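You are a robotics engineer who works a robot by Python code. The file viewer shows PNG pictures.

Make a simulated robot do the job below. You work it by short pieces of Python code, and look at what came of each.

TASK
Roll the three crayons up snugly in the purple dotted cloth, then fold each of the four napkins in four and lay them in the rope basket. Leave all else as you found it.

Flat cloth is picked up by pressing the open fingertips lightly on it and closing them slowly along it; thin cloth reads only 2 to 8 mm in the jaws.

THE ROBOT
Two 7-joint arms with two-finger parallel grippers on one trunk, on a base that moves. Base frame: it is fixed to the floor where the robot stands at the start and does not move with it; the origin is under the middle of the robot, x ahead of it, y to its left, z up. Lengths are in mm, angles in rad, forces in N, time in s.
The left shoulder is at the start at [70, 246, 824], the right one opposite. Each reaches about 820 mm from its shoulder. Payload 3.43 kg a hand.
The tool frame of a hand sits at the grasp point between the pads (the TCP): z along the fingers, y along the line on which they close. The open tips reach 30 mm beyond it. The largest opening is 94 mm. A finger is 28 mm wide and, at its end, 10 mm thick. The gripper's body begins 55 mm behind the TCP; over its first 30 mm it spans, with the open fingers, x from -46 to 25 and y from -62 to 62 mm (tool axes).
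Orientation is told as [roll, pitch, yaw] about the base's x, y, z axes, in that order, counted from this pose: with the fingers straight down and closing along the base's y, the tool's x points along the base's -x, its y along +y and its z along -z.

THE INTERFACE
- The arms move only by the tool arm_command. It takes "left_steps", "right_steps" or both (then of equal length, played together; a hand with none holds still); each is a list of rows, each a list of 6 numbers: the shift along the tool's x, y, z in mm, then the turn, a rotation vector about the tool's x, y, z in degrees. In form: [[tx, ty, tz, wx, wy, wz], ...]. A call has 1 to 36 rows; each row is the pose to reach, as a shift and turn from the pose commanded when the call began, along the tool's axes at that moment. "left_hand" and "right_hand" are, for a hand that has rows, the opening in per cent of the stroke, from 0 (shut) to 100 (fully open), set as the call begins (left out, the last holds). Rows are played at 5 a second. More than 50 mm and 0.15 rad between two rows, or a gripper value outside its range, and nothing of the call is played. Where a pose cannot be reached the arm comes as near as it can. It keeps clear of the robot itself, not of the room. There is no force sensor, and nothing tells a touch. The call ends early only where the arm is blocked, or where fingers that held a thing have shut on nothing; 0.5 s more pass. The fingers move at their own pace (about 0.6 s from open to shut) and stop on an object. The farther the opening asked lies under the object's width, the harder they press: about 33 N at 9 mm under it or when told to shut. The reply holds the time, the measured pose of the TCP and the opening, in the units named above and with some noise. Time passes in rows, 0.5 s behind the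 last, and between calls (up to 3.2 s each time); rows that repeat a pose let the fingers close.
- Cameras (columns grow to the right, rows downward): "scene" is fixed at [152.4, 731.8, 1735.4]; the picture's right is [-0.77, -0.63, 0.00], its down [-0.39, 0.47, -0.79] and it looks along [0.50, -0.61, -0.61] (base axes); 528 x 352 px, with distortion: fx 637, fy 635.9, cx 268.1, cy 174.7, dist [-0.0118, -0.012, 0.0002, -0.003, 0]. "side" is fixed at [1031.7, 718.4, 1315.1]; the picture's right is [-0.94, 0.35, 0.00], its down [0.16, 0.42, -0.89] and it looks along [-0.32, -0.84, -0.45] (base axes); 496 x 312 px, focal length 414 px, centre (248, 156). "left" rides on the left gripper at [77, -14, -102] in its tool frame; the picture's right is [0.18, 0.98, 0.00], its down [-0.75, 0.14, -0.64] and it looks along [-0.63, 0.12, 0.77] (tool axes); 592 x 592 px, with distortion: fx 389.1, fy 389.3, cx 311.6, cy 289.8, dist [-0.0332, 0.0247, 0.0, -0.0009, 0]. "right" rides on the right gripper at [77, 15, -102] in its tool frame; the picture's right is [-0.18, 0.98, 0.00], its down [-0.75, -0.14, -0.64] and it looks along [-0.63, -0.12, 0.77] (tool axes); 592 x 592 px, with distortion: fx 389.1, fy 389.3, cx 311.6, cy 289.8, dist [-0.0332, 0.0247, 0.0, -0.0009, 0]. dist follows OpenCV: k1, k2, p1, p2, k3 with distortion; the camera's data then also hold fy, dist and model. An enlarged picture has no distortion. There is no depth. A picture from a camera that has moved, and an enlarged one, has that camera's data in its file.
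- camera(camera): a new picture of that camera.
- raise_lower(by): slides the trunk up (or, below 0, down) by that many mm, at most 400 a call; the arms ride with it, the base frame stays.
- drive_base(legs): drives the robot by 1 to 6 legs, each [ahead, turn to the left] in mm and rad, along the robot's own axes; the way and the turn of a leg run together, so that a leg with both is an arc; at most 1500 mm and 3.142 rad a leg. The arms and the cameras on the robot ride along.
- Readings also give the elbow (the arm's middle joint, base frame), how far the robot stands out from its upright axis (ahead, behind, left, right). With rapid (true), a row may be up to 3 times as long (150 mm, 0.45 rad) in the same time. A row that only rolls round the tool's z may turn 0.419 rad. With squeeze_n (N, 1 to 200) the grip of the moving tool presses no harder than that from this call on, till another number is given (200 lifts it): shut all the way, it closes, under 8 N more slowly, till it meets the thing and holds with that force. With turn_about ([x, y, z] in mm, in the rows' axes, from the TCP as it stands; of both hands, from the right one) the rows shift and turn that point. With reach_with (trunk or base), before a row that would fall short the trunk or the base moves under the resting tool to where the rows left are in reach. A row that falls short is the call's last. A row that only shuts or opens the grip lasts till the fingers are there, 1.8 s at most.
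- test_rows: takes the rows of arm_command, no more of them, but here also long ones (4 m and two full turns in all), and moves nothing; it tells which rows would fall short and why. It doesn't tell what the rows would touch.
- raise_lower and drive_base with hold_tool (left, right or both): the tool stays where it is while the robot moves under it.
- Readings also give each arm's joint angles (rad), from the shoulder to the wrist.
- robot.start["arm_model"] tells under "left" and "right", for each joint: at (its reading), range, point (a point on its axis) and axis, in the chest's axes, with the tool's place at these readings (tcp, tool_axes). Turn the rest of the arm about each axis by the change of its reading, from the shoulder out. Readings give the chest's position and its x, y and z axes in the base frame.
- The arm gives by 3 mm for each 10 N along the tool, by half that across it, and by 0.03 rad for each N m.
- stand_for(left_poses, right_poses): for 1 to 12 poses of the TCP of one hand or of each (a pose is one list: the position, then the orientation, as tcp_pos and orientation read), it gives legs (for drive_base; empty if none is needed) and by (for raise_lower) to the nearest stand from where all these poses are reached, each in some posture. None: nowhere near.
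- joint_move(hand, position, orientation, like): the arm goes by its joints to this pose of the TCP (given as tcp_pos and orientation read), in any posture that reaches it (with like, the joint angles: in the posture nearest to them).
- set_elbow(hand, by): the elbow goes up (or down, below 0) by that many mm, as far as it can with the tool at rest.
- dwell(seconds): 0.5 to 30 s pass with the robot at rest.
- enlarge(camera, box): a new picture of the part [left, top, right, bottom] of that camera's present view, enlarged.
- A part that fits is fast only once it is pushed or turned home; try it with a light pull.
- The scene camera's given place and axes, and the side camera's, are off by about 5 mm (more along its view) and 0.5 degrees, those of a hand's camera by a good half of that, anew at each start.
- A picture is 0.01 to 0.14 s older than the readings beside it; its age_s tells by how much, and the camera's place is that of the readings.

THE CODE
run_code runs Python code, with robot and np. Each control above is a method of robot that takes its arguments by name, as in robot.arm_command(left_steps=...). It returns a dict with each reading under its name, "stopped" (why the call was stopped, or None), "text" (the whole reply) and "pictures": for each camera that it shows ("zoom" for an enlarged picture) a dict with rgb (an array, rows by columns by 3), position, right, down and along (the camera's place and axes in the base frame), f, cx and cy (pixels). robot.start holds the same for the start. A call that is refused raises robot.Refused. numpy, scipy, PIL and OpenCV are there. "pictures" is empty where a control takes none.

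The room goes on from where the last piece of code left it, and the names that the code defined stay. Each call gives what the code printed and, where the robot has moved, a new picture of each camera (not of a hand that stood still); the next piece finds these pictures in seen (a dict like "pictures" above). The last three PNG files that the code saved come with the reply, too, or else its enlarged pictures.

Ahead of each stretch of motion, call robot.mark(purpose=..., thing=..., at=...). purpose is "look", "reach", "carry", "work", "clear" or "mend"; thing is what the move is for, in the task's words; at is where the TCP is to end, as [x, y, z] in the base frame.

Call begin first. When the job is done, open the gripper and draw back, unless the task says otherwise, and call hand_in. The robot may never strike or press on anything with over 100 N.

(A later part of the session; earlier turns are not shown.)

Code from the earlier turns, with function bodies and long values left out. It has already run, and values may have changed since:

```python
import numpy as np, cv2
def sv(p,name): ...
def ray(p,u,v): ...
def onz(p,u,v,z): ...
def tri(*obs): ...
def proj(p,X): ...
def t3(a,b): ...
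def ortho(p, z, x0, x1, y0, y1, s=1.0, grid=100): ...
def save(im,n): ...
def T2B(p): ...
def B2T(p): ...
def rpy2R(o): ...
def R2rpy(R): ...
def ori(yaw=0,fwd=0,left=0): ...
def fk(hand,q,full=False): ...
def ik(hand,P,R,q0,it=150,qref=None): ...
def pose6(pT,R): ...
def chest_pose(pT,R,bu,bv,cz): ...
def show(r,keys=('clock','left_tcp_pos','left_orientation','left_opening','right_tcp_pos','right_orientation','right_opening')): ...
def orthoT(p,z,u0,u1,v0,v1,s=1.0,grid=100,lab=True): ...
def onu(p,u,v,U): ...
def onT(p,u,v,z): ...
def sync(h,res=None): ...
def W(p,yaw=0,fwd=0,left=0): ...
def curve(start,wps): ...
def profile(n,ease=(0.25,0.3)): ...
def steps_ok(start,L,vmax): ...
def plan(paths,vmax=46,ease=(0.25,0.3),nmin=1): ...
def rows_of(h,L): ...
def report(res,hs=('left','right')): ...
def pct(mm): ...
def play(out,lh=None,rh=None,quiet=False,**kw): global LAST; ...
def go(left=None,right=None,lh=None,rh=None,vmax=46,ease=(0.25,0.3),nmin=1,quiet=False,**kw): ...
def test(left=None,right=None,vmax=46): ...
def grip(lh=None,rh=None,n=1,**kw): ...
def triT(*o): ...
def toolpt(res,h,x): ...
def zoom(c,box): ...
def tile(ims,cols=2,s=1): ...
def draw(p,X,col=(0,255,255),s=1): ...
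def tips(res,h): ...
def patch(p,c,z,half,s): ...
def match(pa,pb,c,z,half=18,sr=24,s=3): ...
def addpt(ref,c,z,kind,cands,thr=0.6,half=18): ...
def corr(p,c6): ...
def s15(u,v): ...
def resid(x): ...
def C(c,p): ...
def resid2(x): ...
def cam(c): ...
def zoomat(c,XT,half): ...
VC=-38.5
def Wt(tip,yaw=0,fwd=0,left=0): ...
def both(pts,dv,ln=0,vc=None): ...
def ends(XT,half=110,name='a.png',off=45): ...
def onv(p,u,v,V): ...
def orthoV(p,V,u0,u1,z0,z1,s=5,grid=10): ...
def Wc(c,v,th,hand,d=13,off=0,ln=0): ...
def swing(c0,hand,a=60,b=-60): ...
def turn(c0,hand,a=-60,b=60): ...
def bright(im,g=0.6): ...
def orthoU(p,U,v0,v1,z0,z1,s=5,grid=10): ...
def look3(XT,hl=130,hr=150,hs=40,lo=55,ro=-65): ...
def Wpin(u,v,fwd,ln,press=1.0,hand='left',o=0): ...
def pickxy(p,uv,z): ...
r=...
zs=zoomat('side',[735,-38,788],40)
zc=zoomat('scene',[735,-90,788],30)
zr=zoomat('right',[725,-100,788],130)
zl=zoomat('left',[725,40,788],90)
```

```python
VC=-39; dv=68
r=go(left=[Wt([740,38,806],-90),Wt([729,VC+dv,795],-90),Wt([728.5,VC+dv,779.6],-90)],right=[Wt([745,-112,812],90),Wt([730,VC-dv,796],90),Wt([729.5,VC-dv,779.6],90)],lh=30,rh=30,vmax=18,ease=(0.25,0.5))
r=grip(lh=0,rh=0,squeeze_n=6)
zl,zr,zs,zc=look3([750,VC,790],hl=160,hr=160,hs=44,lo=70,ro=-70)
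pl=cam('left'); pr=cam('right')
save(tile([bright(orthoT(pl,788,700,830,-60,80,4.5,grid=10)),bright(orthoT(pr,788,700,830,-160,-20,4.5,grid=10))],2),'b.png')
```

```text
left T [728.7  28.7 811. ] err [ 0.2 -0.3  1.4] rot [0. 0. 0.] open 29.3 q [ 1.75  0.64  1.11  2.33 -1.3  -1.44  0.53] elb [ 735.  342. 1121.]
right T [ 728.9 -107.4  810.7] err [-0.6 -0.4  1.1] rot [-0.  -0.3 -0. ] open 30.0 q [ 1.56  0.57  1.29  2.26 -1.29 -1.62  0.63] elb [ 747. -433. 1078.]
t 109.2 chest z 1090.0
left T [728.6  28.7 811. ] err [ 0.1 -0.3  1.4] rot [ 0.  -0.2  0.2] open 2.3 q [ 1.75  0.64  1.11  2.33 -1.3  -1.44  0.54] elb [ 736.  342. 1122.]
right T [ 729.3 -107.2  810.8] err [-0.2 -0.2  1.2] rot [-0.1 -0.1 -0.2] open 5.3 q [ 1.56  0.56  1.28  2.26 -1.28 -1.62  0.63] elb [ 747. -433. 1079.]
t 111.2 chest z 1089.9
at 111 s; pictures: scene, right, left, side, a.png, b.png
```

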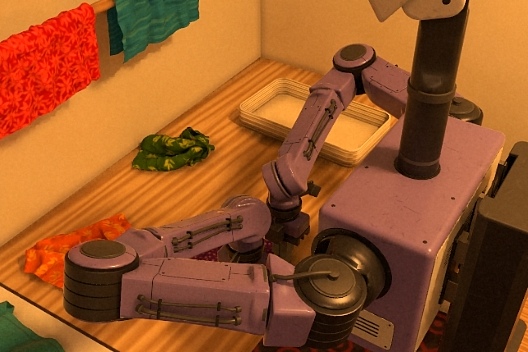

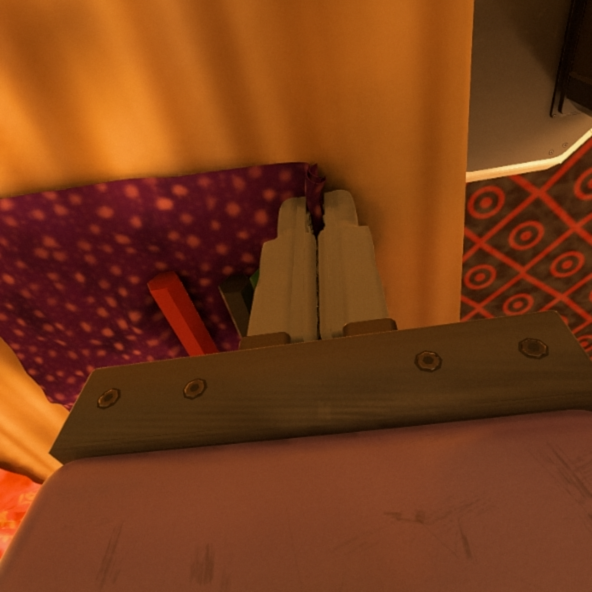

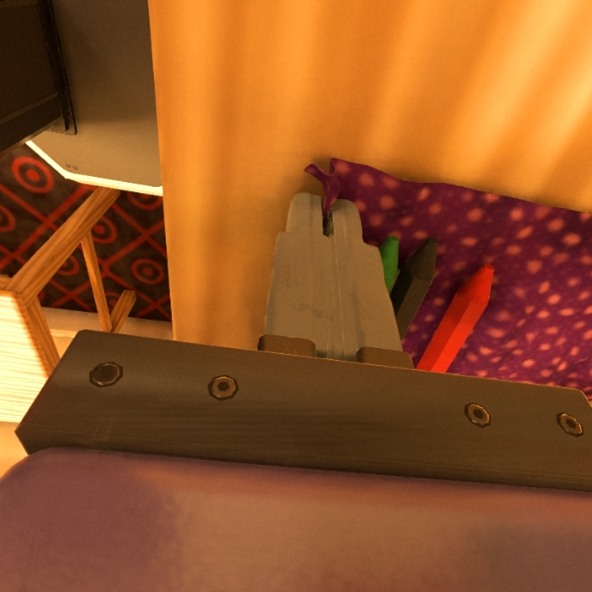

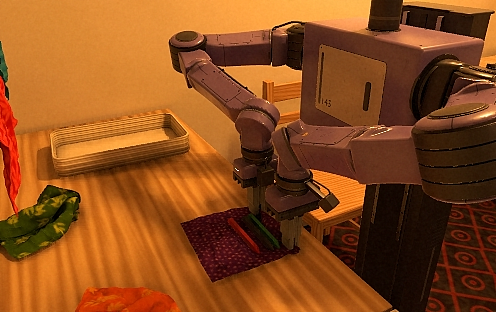

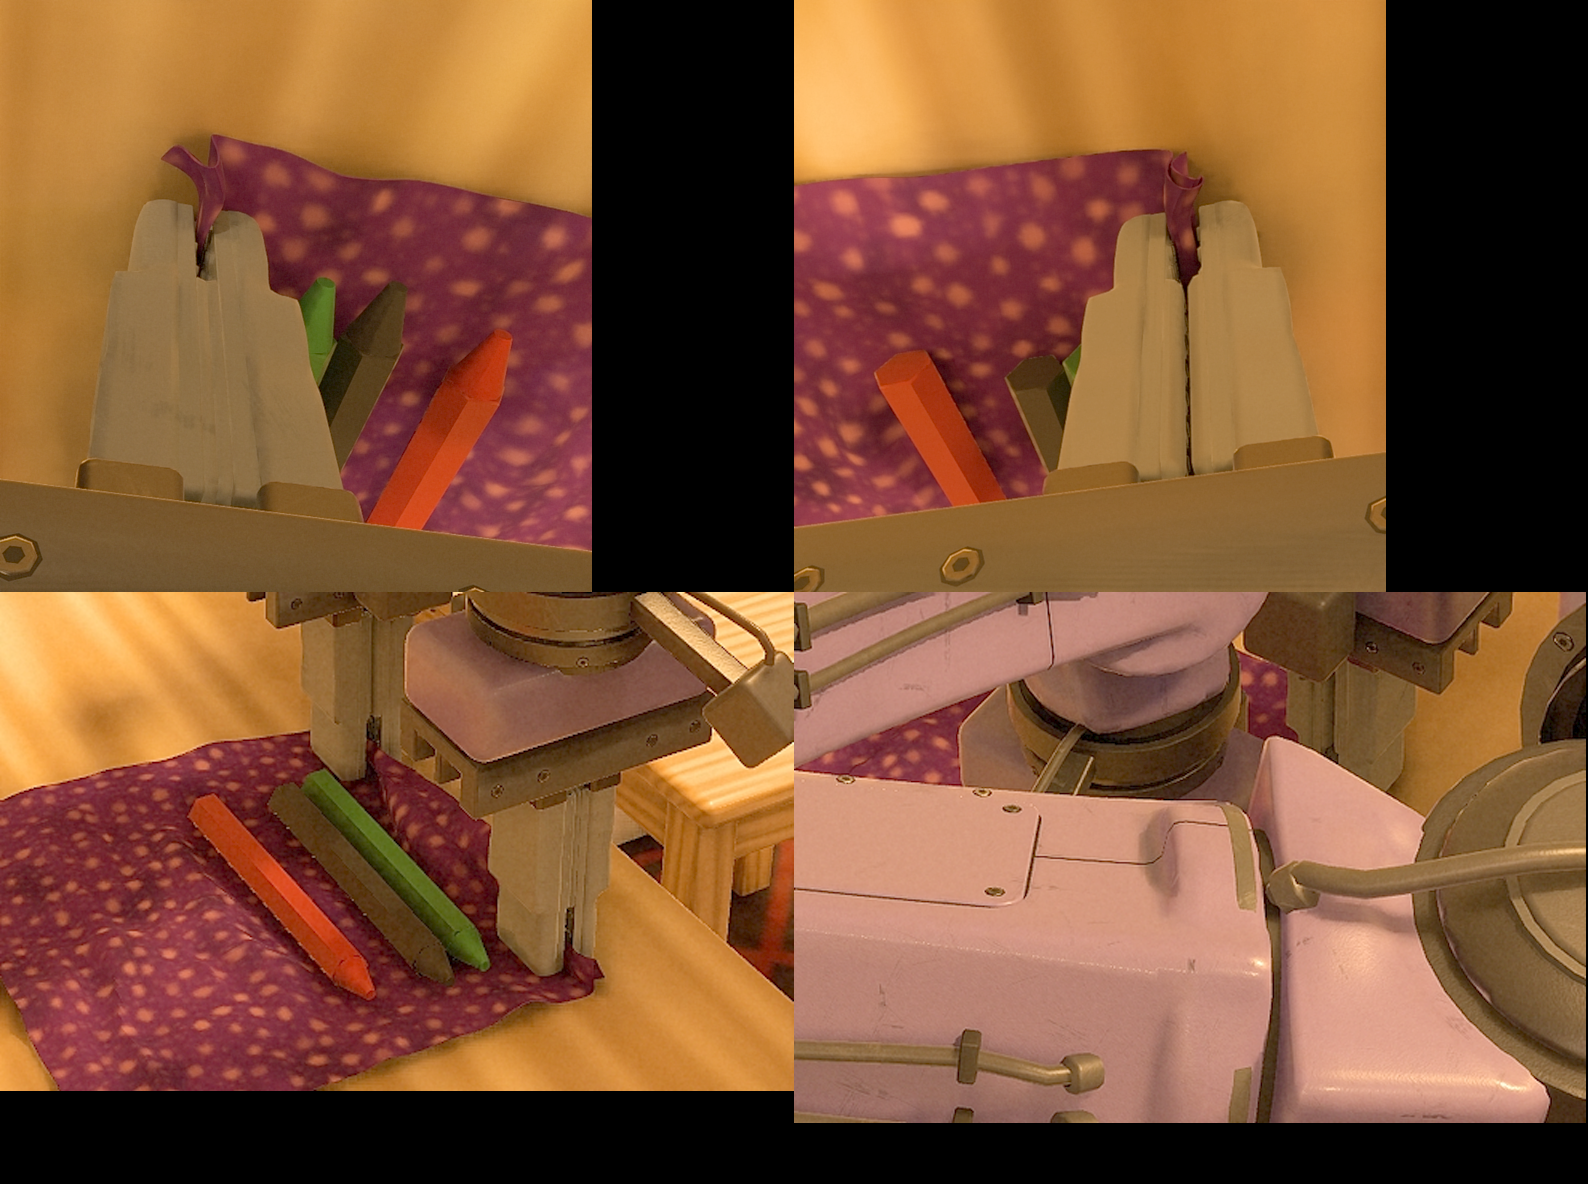

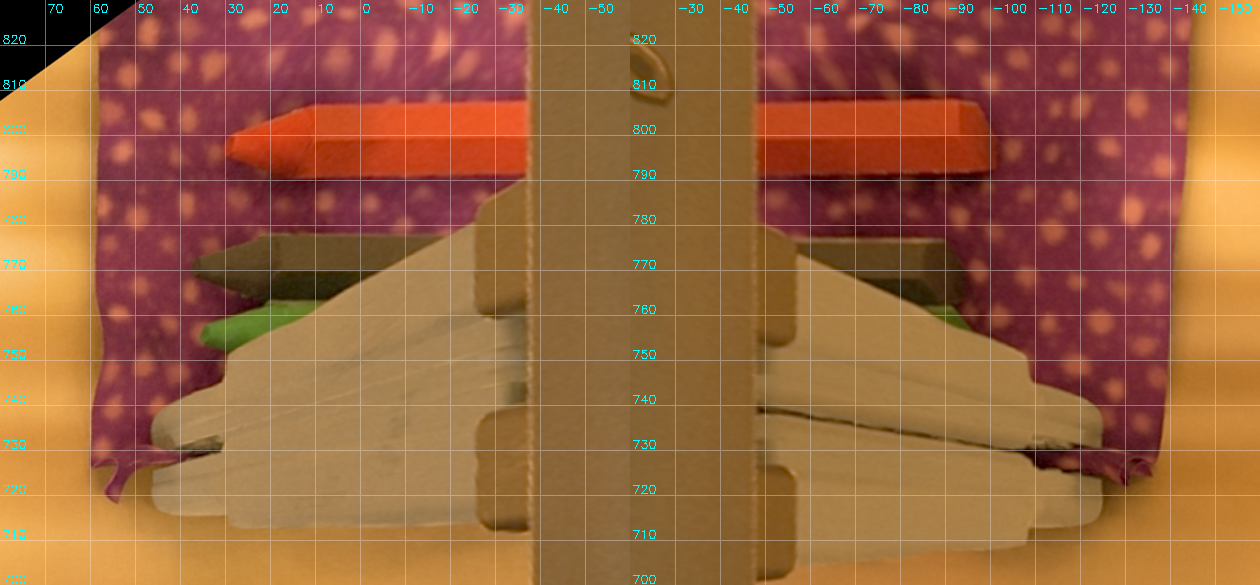

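```python
robot.mark(purpose='work',thing='purple dotted cloth',at=T2B([800,VC,865]).tolist())
r=go(**both([(732,790,0),(741,801,2),(753,811,6),(765,821,12),(775,829,19),(786,838,26)],dv),vmax=8,ease=(0.1,0.15),squeeze_n=15)
zl,zr,zs=ends([790,VC,795],off=80,half=100)
save(tile([orthoV(zs,33,740,850,765,840,6),orthoV(zr,-94,740,850,765,840,6)],2),'c.png')
```

```text
left T [799.5  29.  864.8] err [ 0.3  0.  -0.2] rot [ 0.1 -0.1 -0.3] open 1.9 q [ 1.76  0.56  1.21  1.83 -0.51 -1.76  0.11] elb [ 747.  322. 1128.]
right T [ 799.1 -107.   865.1] err [-0.1 -0.   0.1] rot [ 0.1  0.  -0. ] open 2.3 q [ 1.6   0.5   1.4   1.77 -0.55 -1.88  0.26] elb [ 756. -414. 1091.]
t 116.4 chest z 1088.9
at 116 s; pictures: scene, right, left, side, a.png, b.png, c.png
```

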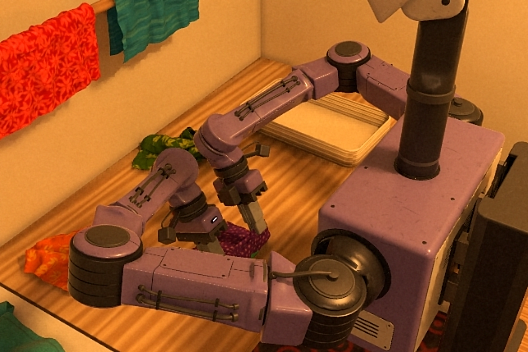

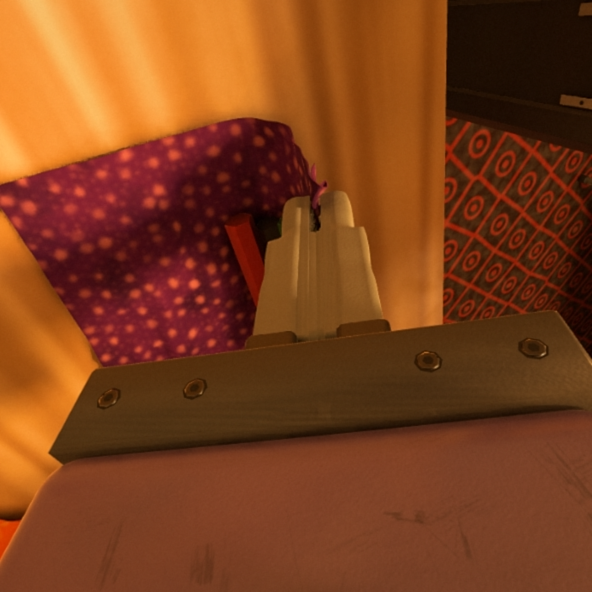

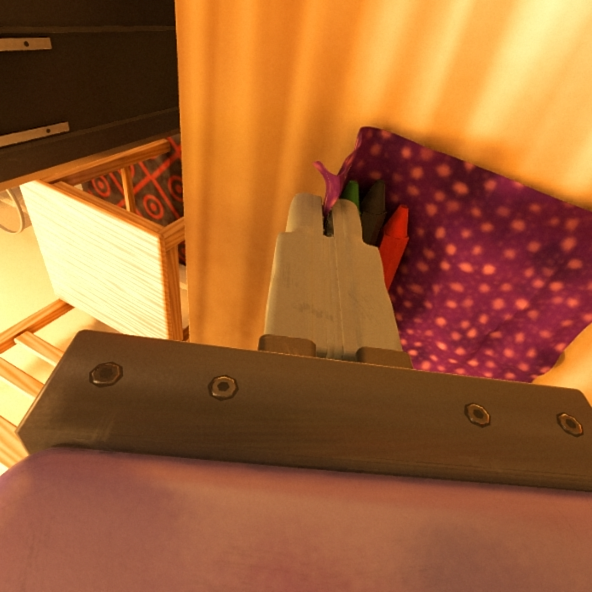

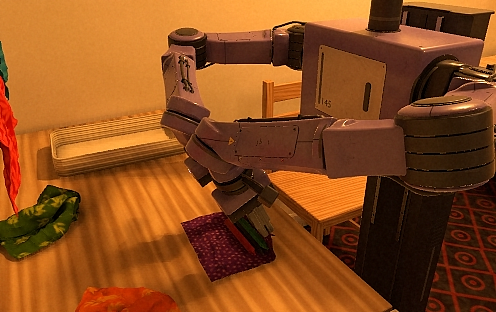

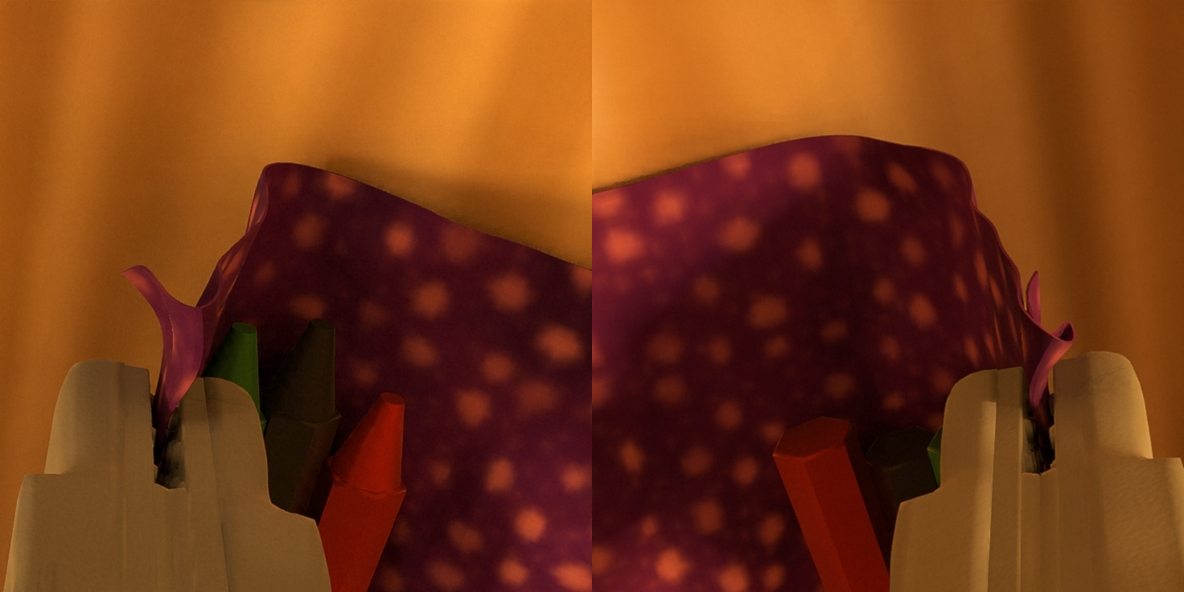

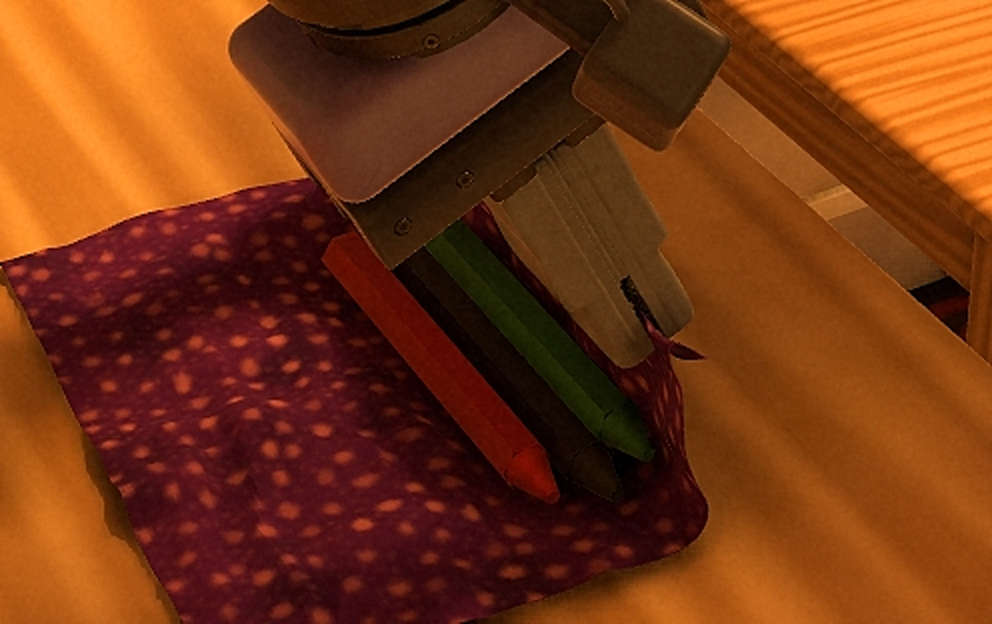

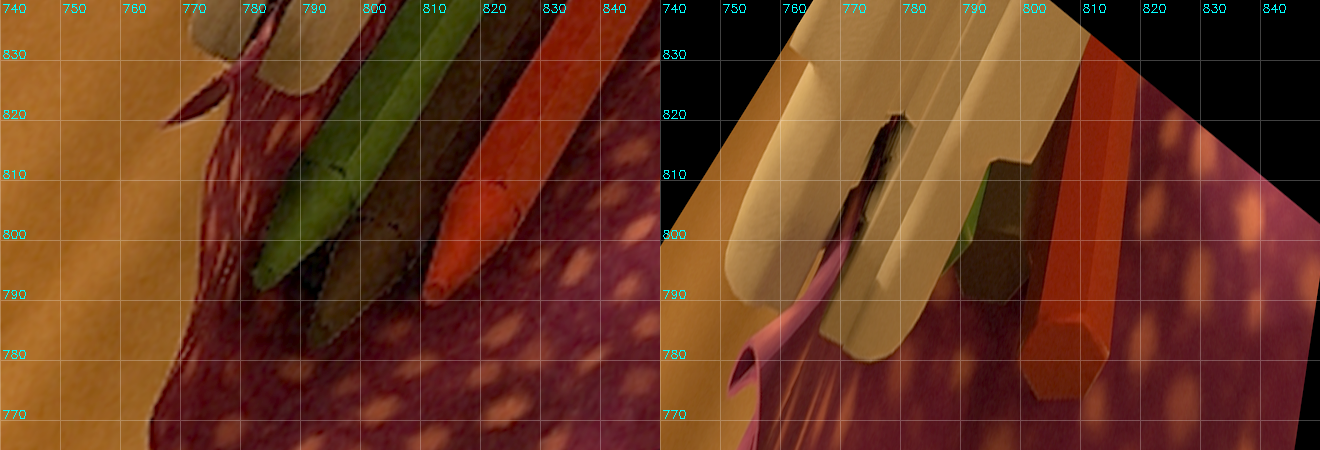

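```python
r=go(**both([(789,845,27),(795,850,28),(804,850,30)],dv),vmax=6,ease=(0.1,0.2))
zl,zr,zs=ends([800,VC,797],off=80,half=90)
save(tile([orthoV(zs,35,750,860,765,850,6),orthoV(zl,35,750,860,765,850,6)],2),'c.png')
```

```text
left T [819.1  28.9 875.5] err [ 0.1 -0.1 -0.5] rot [-0.1 -0.2 -0.2] open 1.9 q [ 1.77  0.51  1.2   1.7  -0.38 -1.85  0.07] elb [ 752.  309. 1131.]
right T [ 819.3 -107.6  875.8] err [ 0.3 -0.6 -0.2] rot [-0.1  0.1 -0.2] open 2.3 q [ 1.62  0.45  1.38  1.64 -0.41 -1.97  0.22] elb [ 762. -401. 1097.]
t 118.0 chest z 1088.9
at 118 s; pictures: scene, right, left, side, a.png, b.png, c.png
```

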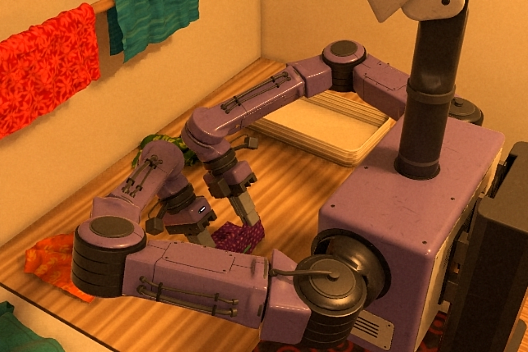

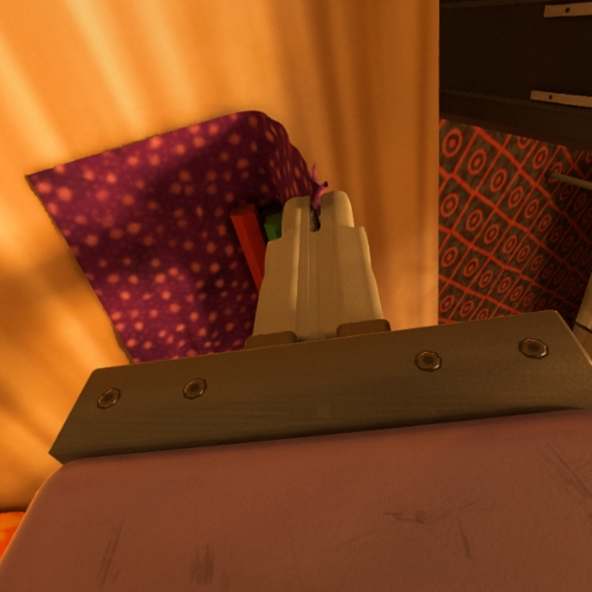

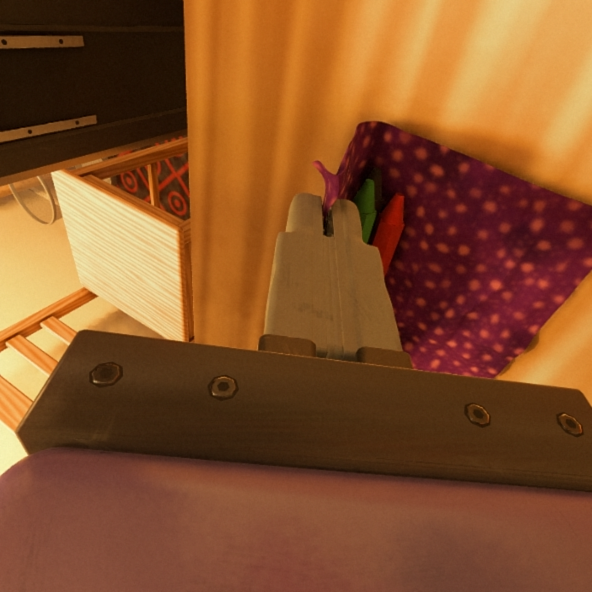

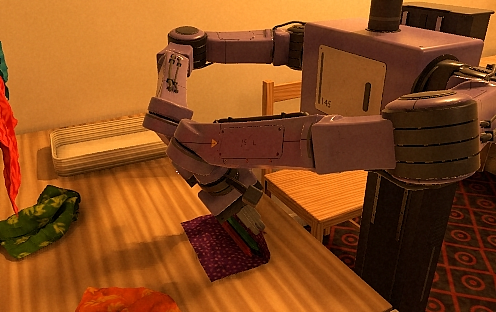

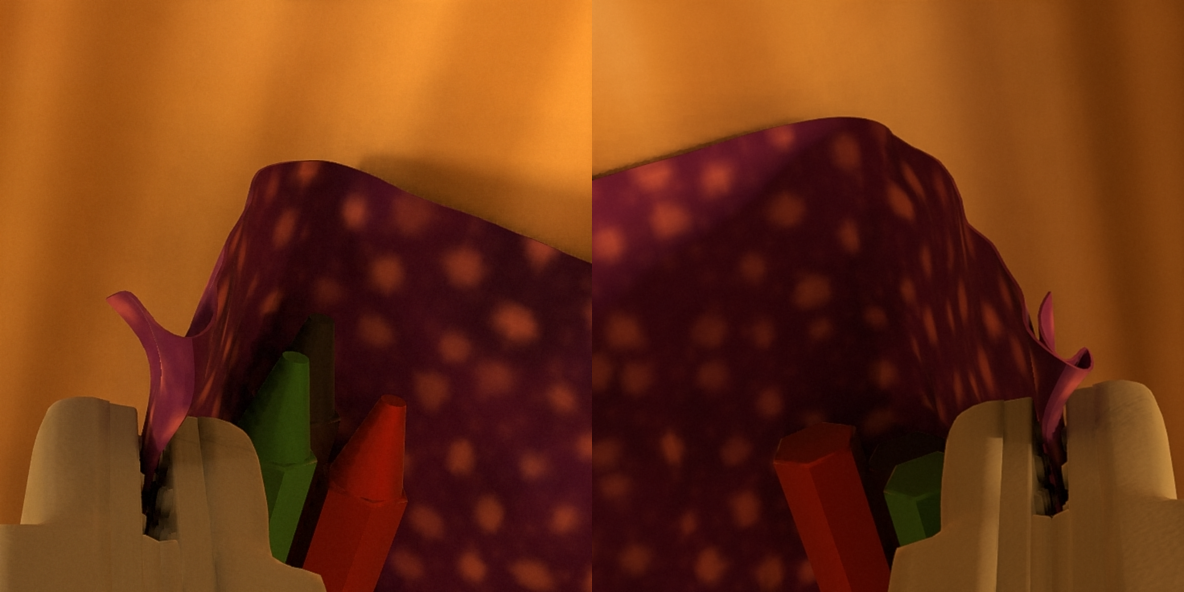

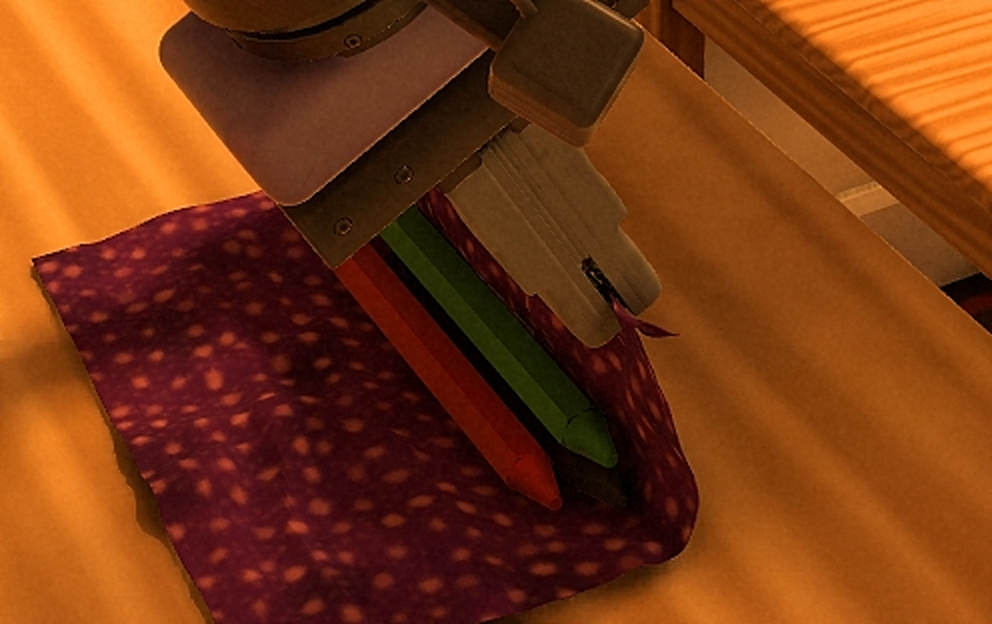

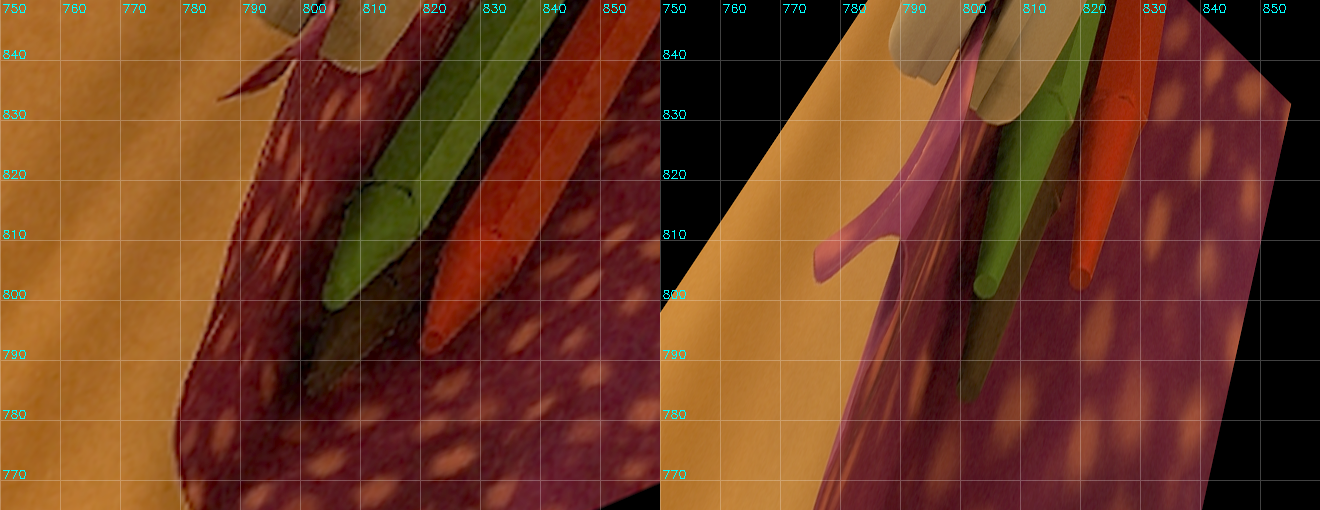

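```python
import datetime
z=look3([815,VC,805],hl=150,hr=150,hs=45)
save(tile([cam('scene')['rgb'],cam('side')['rgb']],2,1.6),'b.png')
```

```text
at 118 s; pictures: a.png, b.png
```

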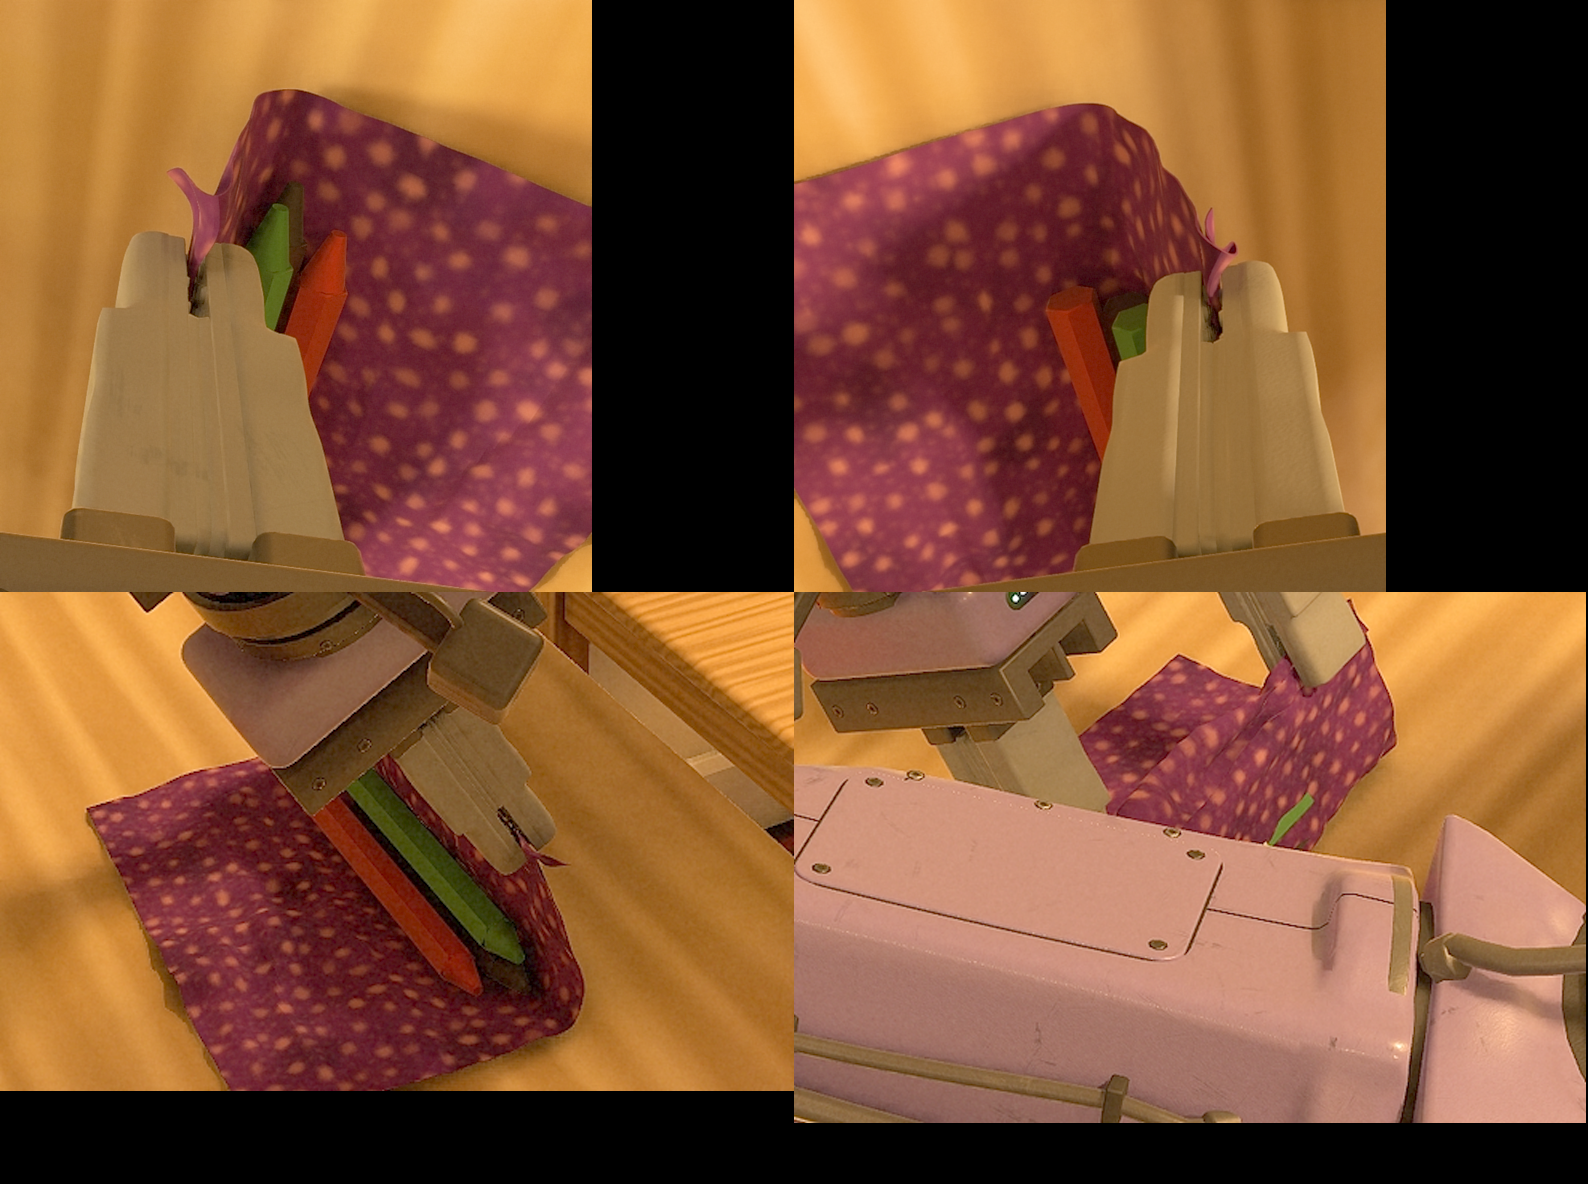

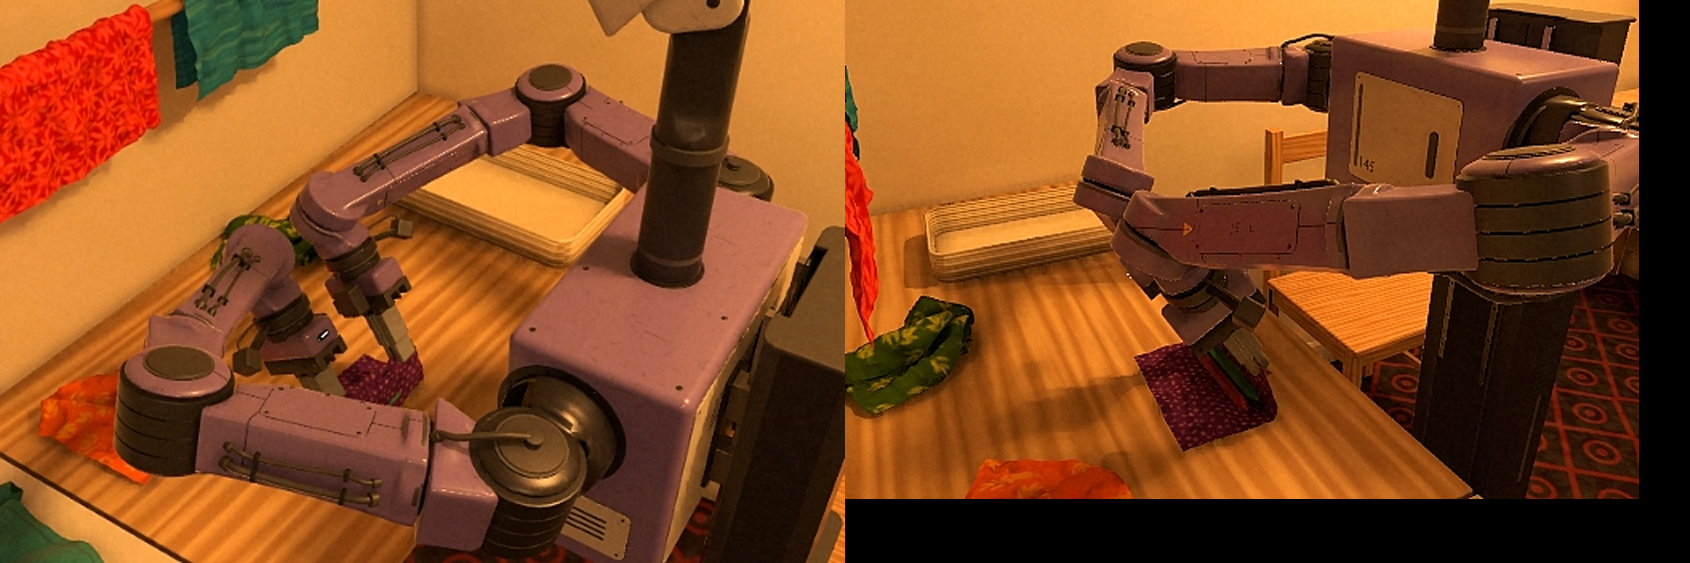

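```python
robot.mark(purpose='work',thing='purple dotted cloth',at=list(Wt([845,VC+dv,790],-90,25,0)[0]))
r=go(**both([(815,848,32),(830,838,34),(843,823,35)],dv),vmax=8,ease=(0.25,0.1))
z=look3([820,VC,800],hl=150,hr=150,hs=45)
```

```text
left T [860.3  28.2 847.4] err [ 0.1 -0.8 -0.2] rot [-0.1 -0.2 -0.1] open 1.9 q [ 1.66  0.39  1.2   1.41 -0.29 -1.97 -0.02] elb [ 767.  276. 1106.]
right T [ 859.7 -107.3  847.6] err [-0.5 -0.3  0. ] rot [-0.3 -0.2 -0. ] open 2.3 q [ 1.53  0.33  1.36  1.35 -0.34 -2.08  0.13] elb [ 771. -369. 1076.]
t 120.4 chest z 1092.8
at 120 s; pictures: scene, right, left, side, a.png
```

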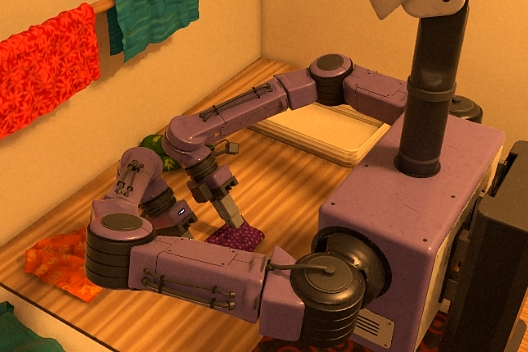

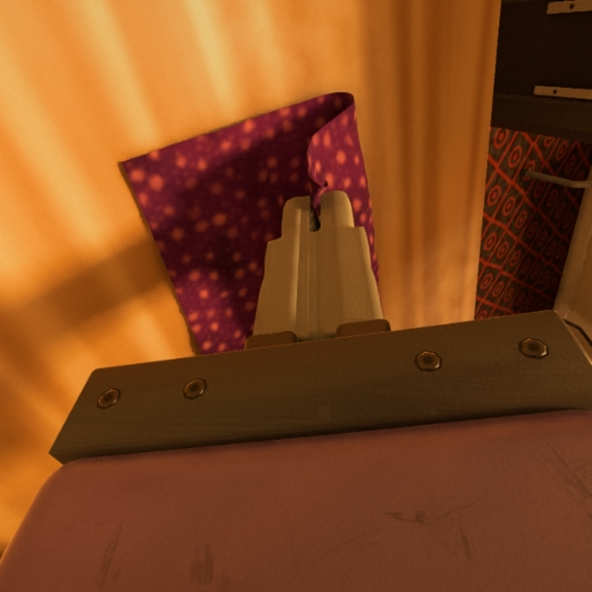

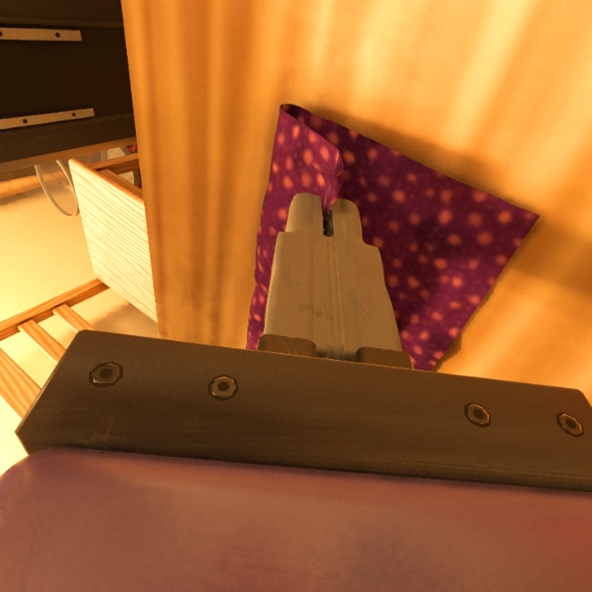

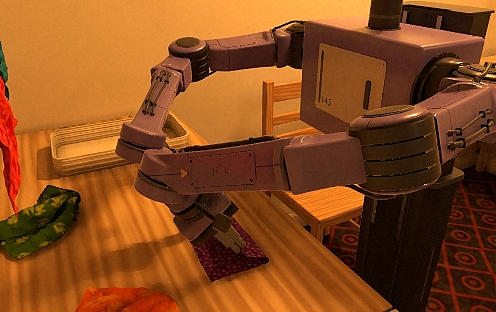

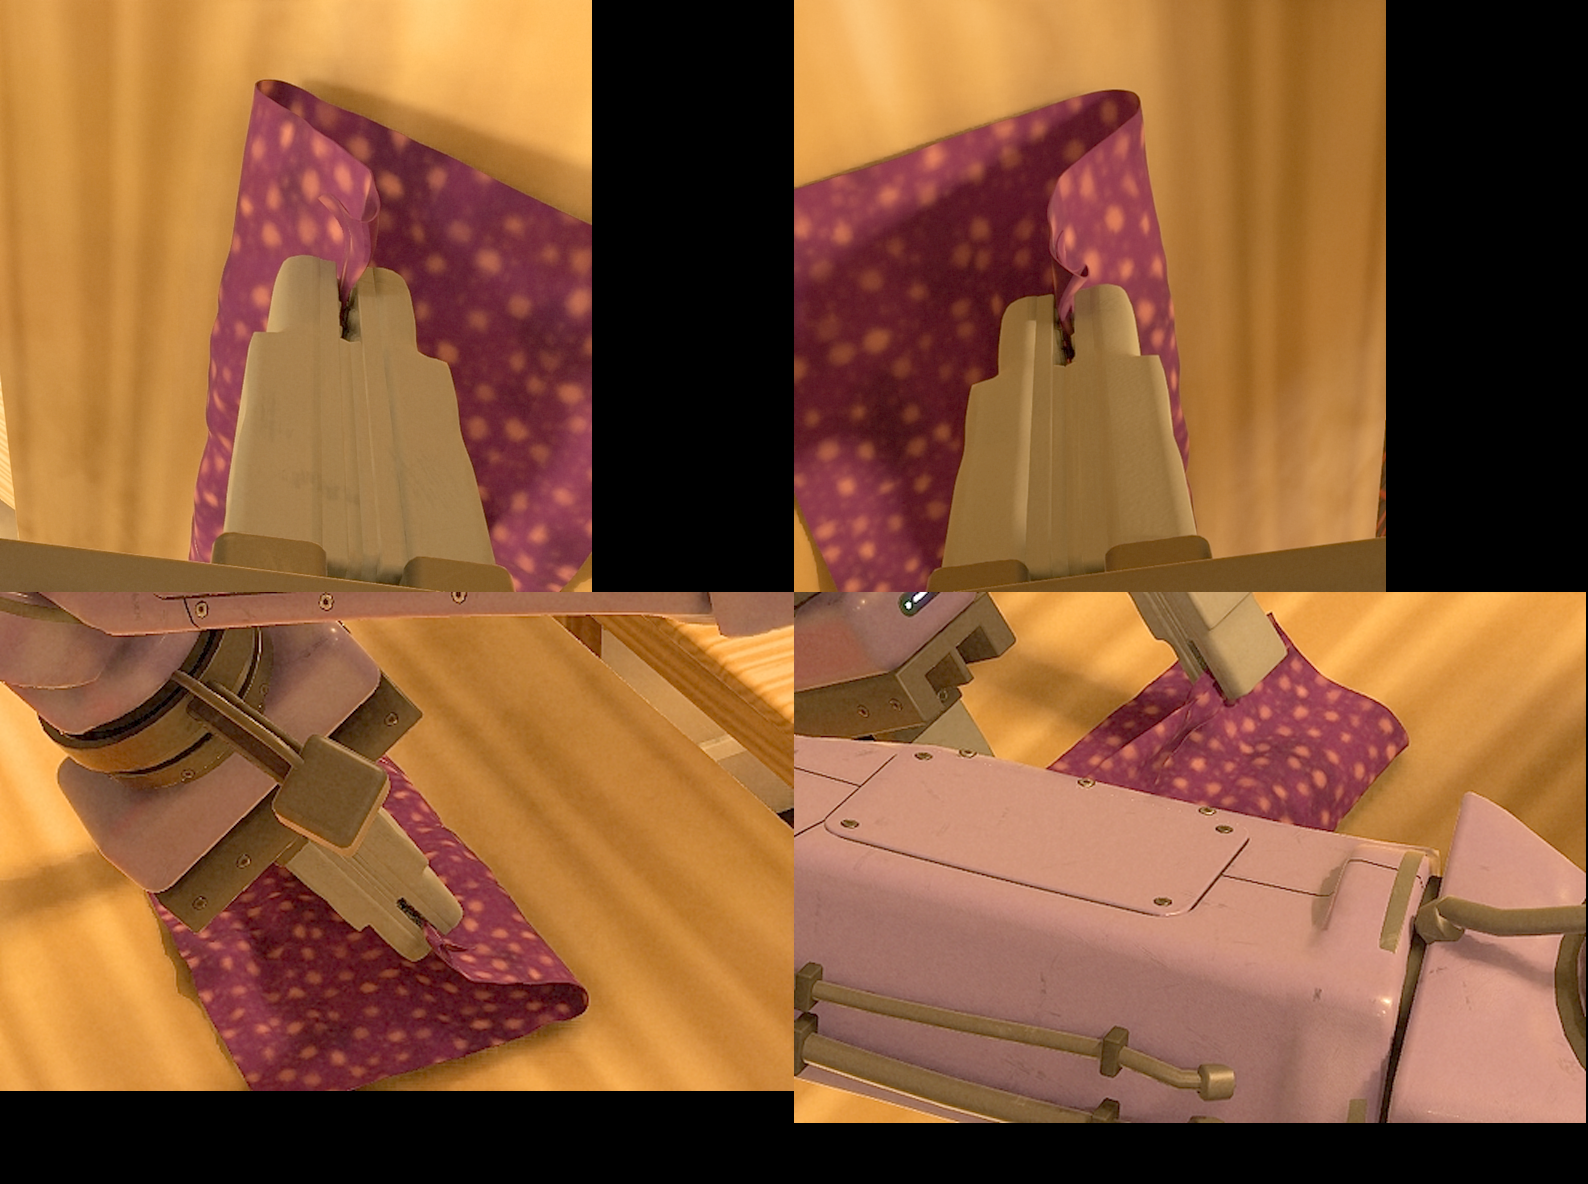

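```python
zl,zr,zs,zc=z
a=orthoV(zl,60,770,920,770,850,s=6); b=orthoV(zr,-139,770,920,770,850,s=6); c=orthoV(zs,60,770,920,770,850,s=6)
d=orthoT(zs,795,770,930,-150,80,s=3,grid=20)
save(tile([a,b,c,d],2),'a.png')
zc2=zoomat('scene',[815,-60,800],28); save(cv2.resize(bright(zc2['rgb']),None,fx=2,fy=2,interpolation=cv2.INTER_CUBIC),'b.png')
```

```text
at 120 s; pictures: a.png, b.png
```

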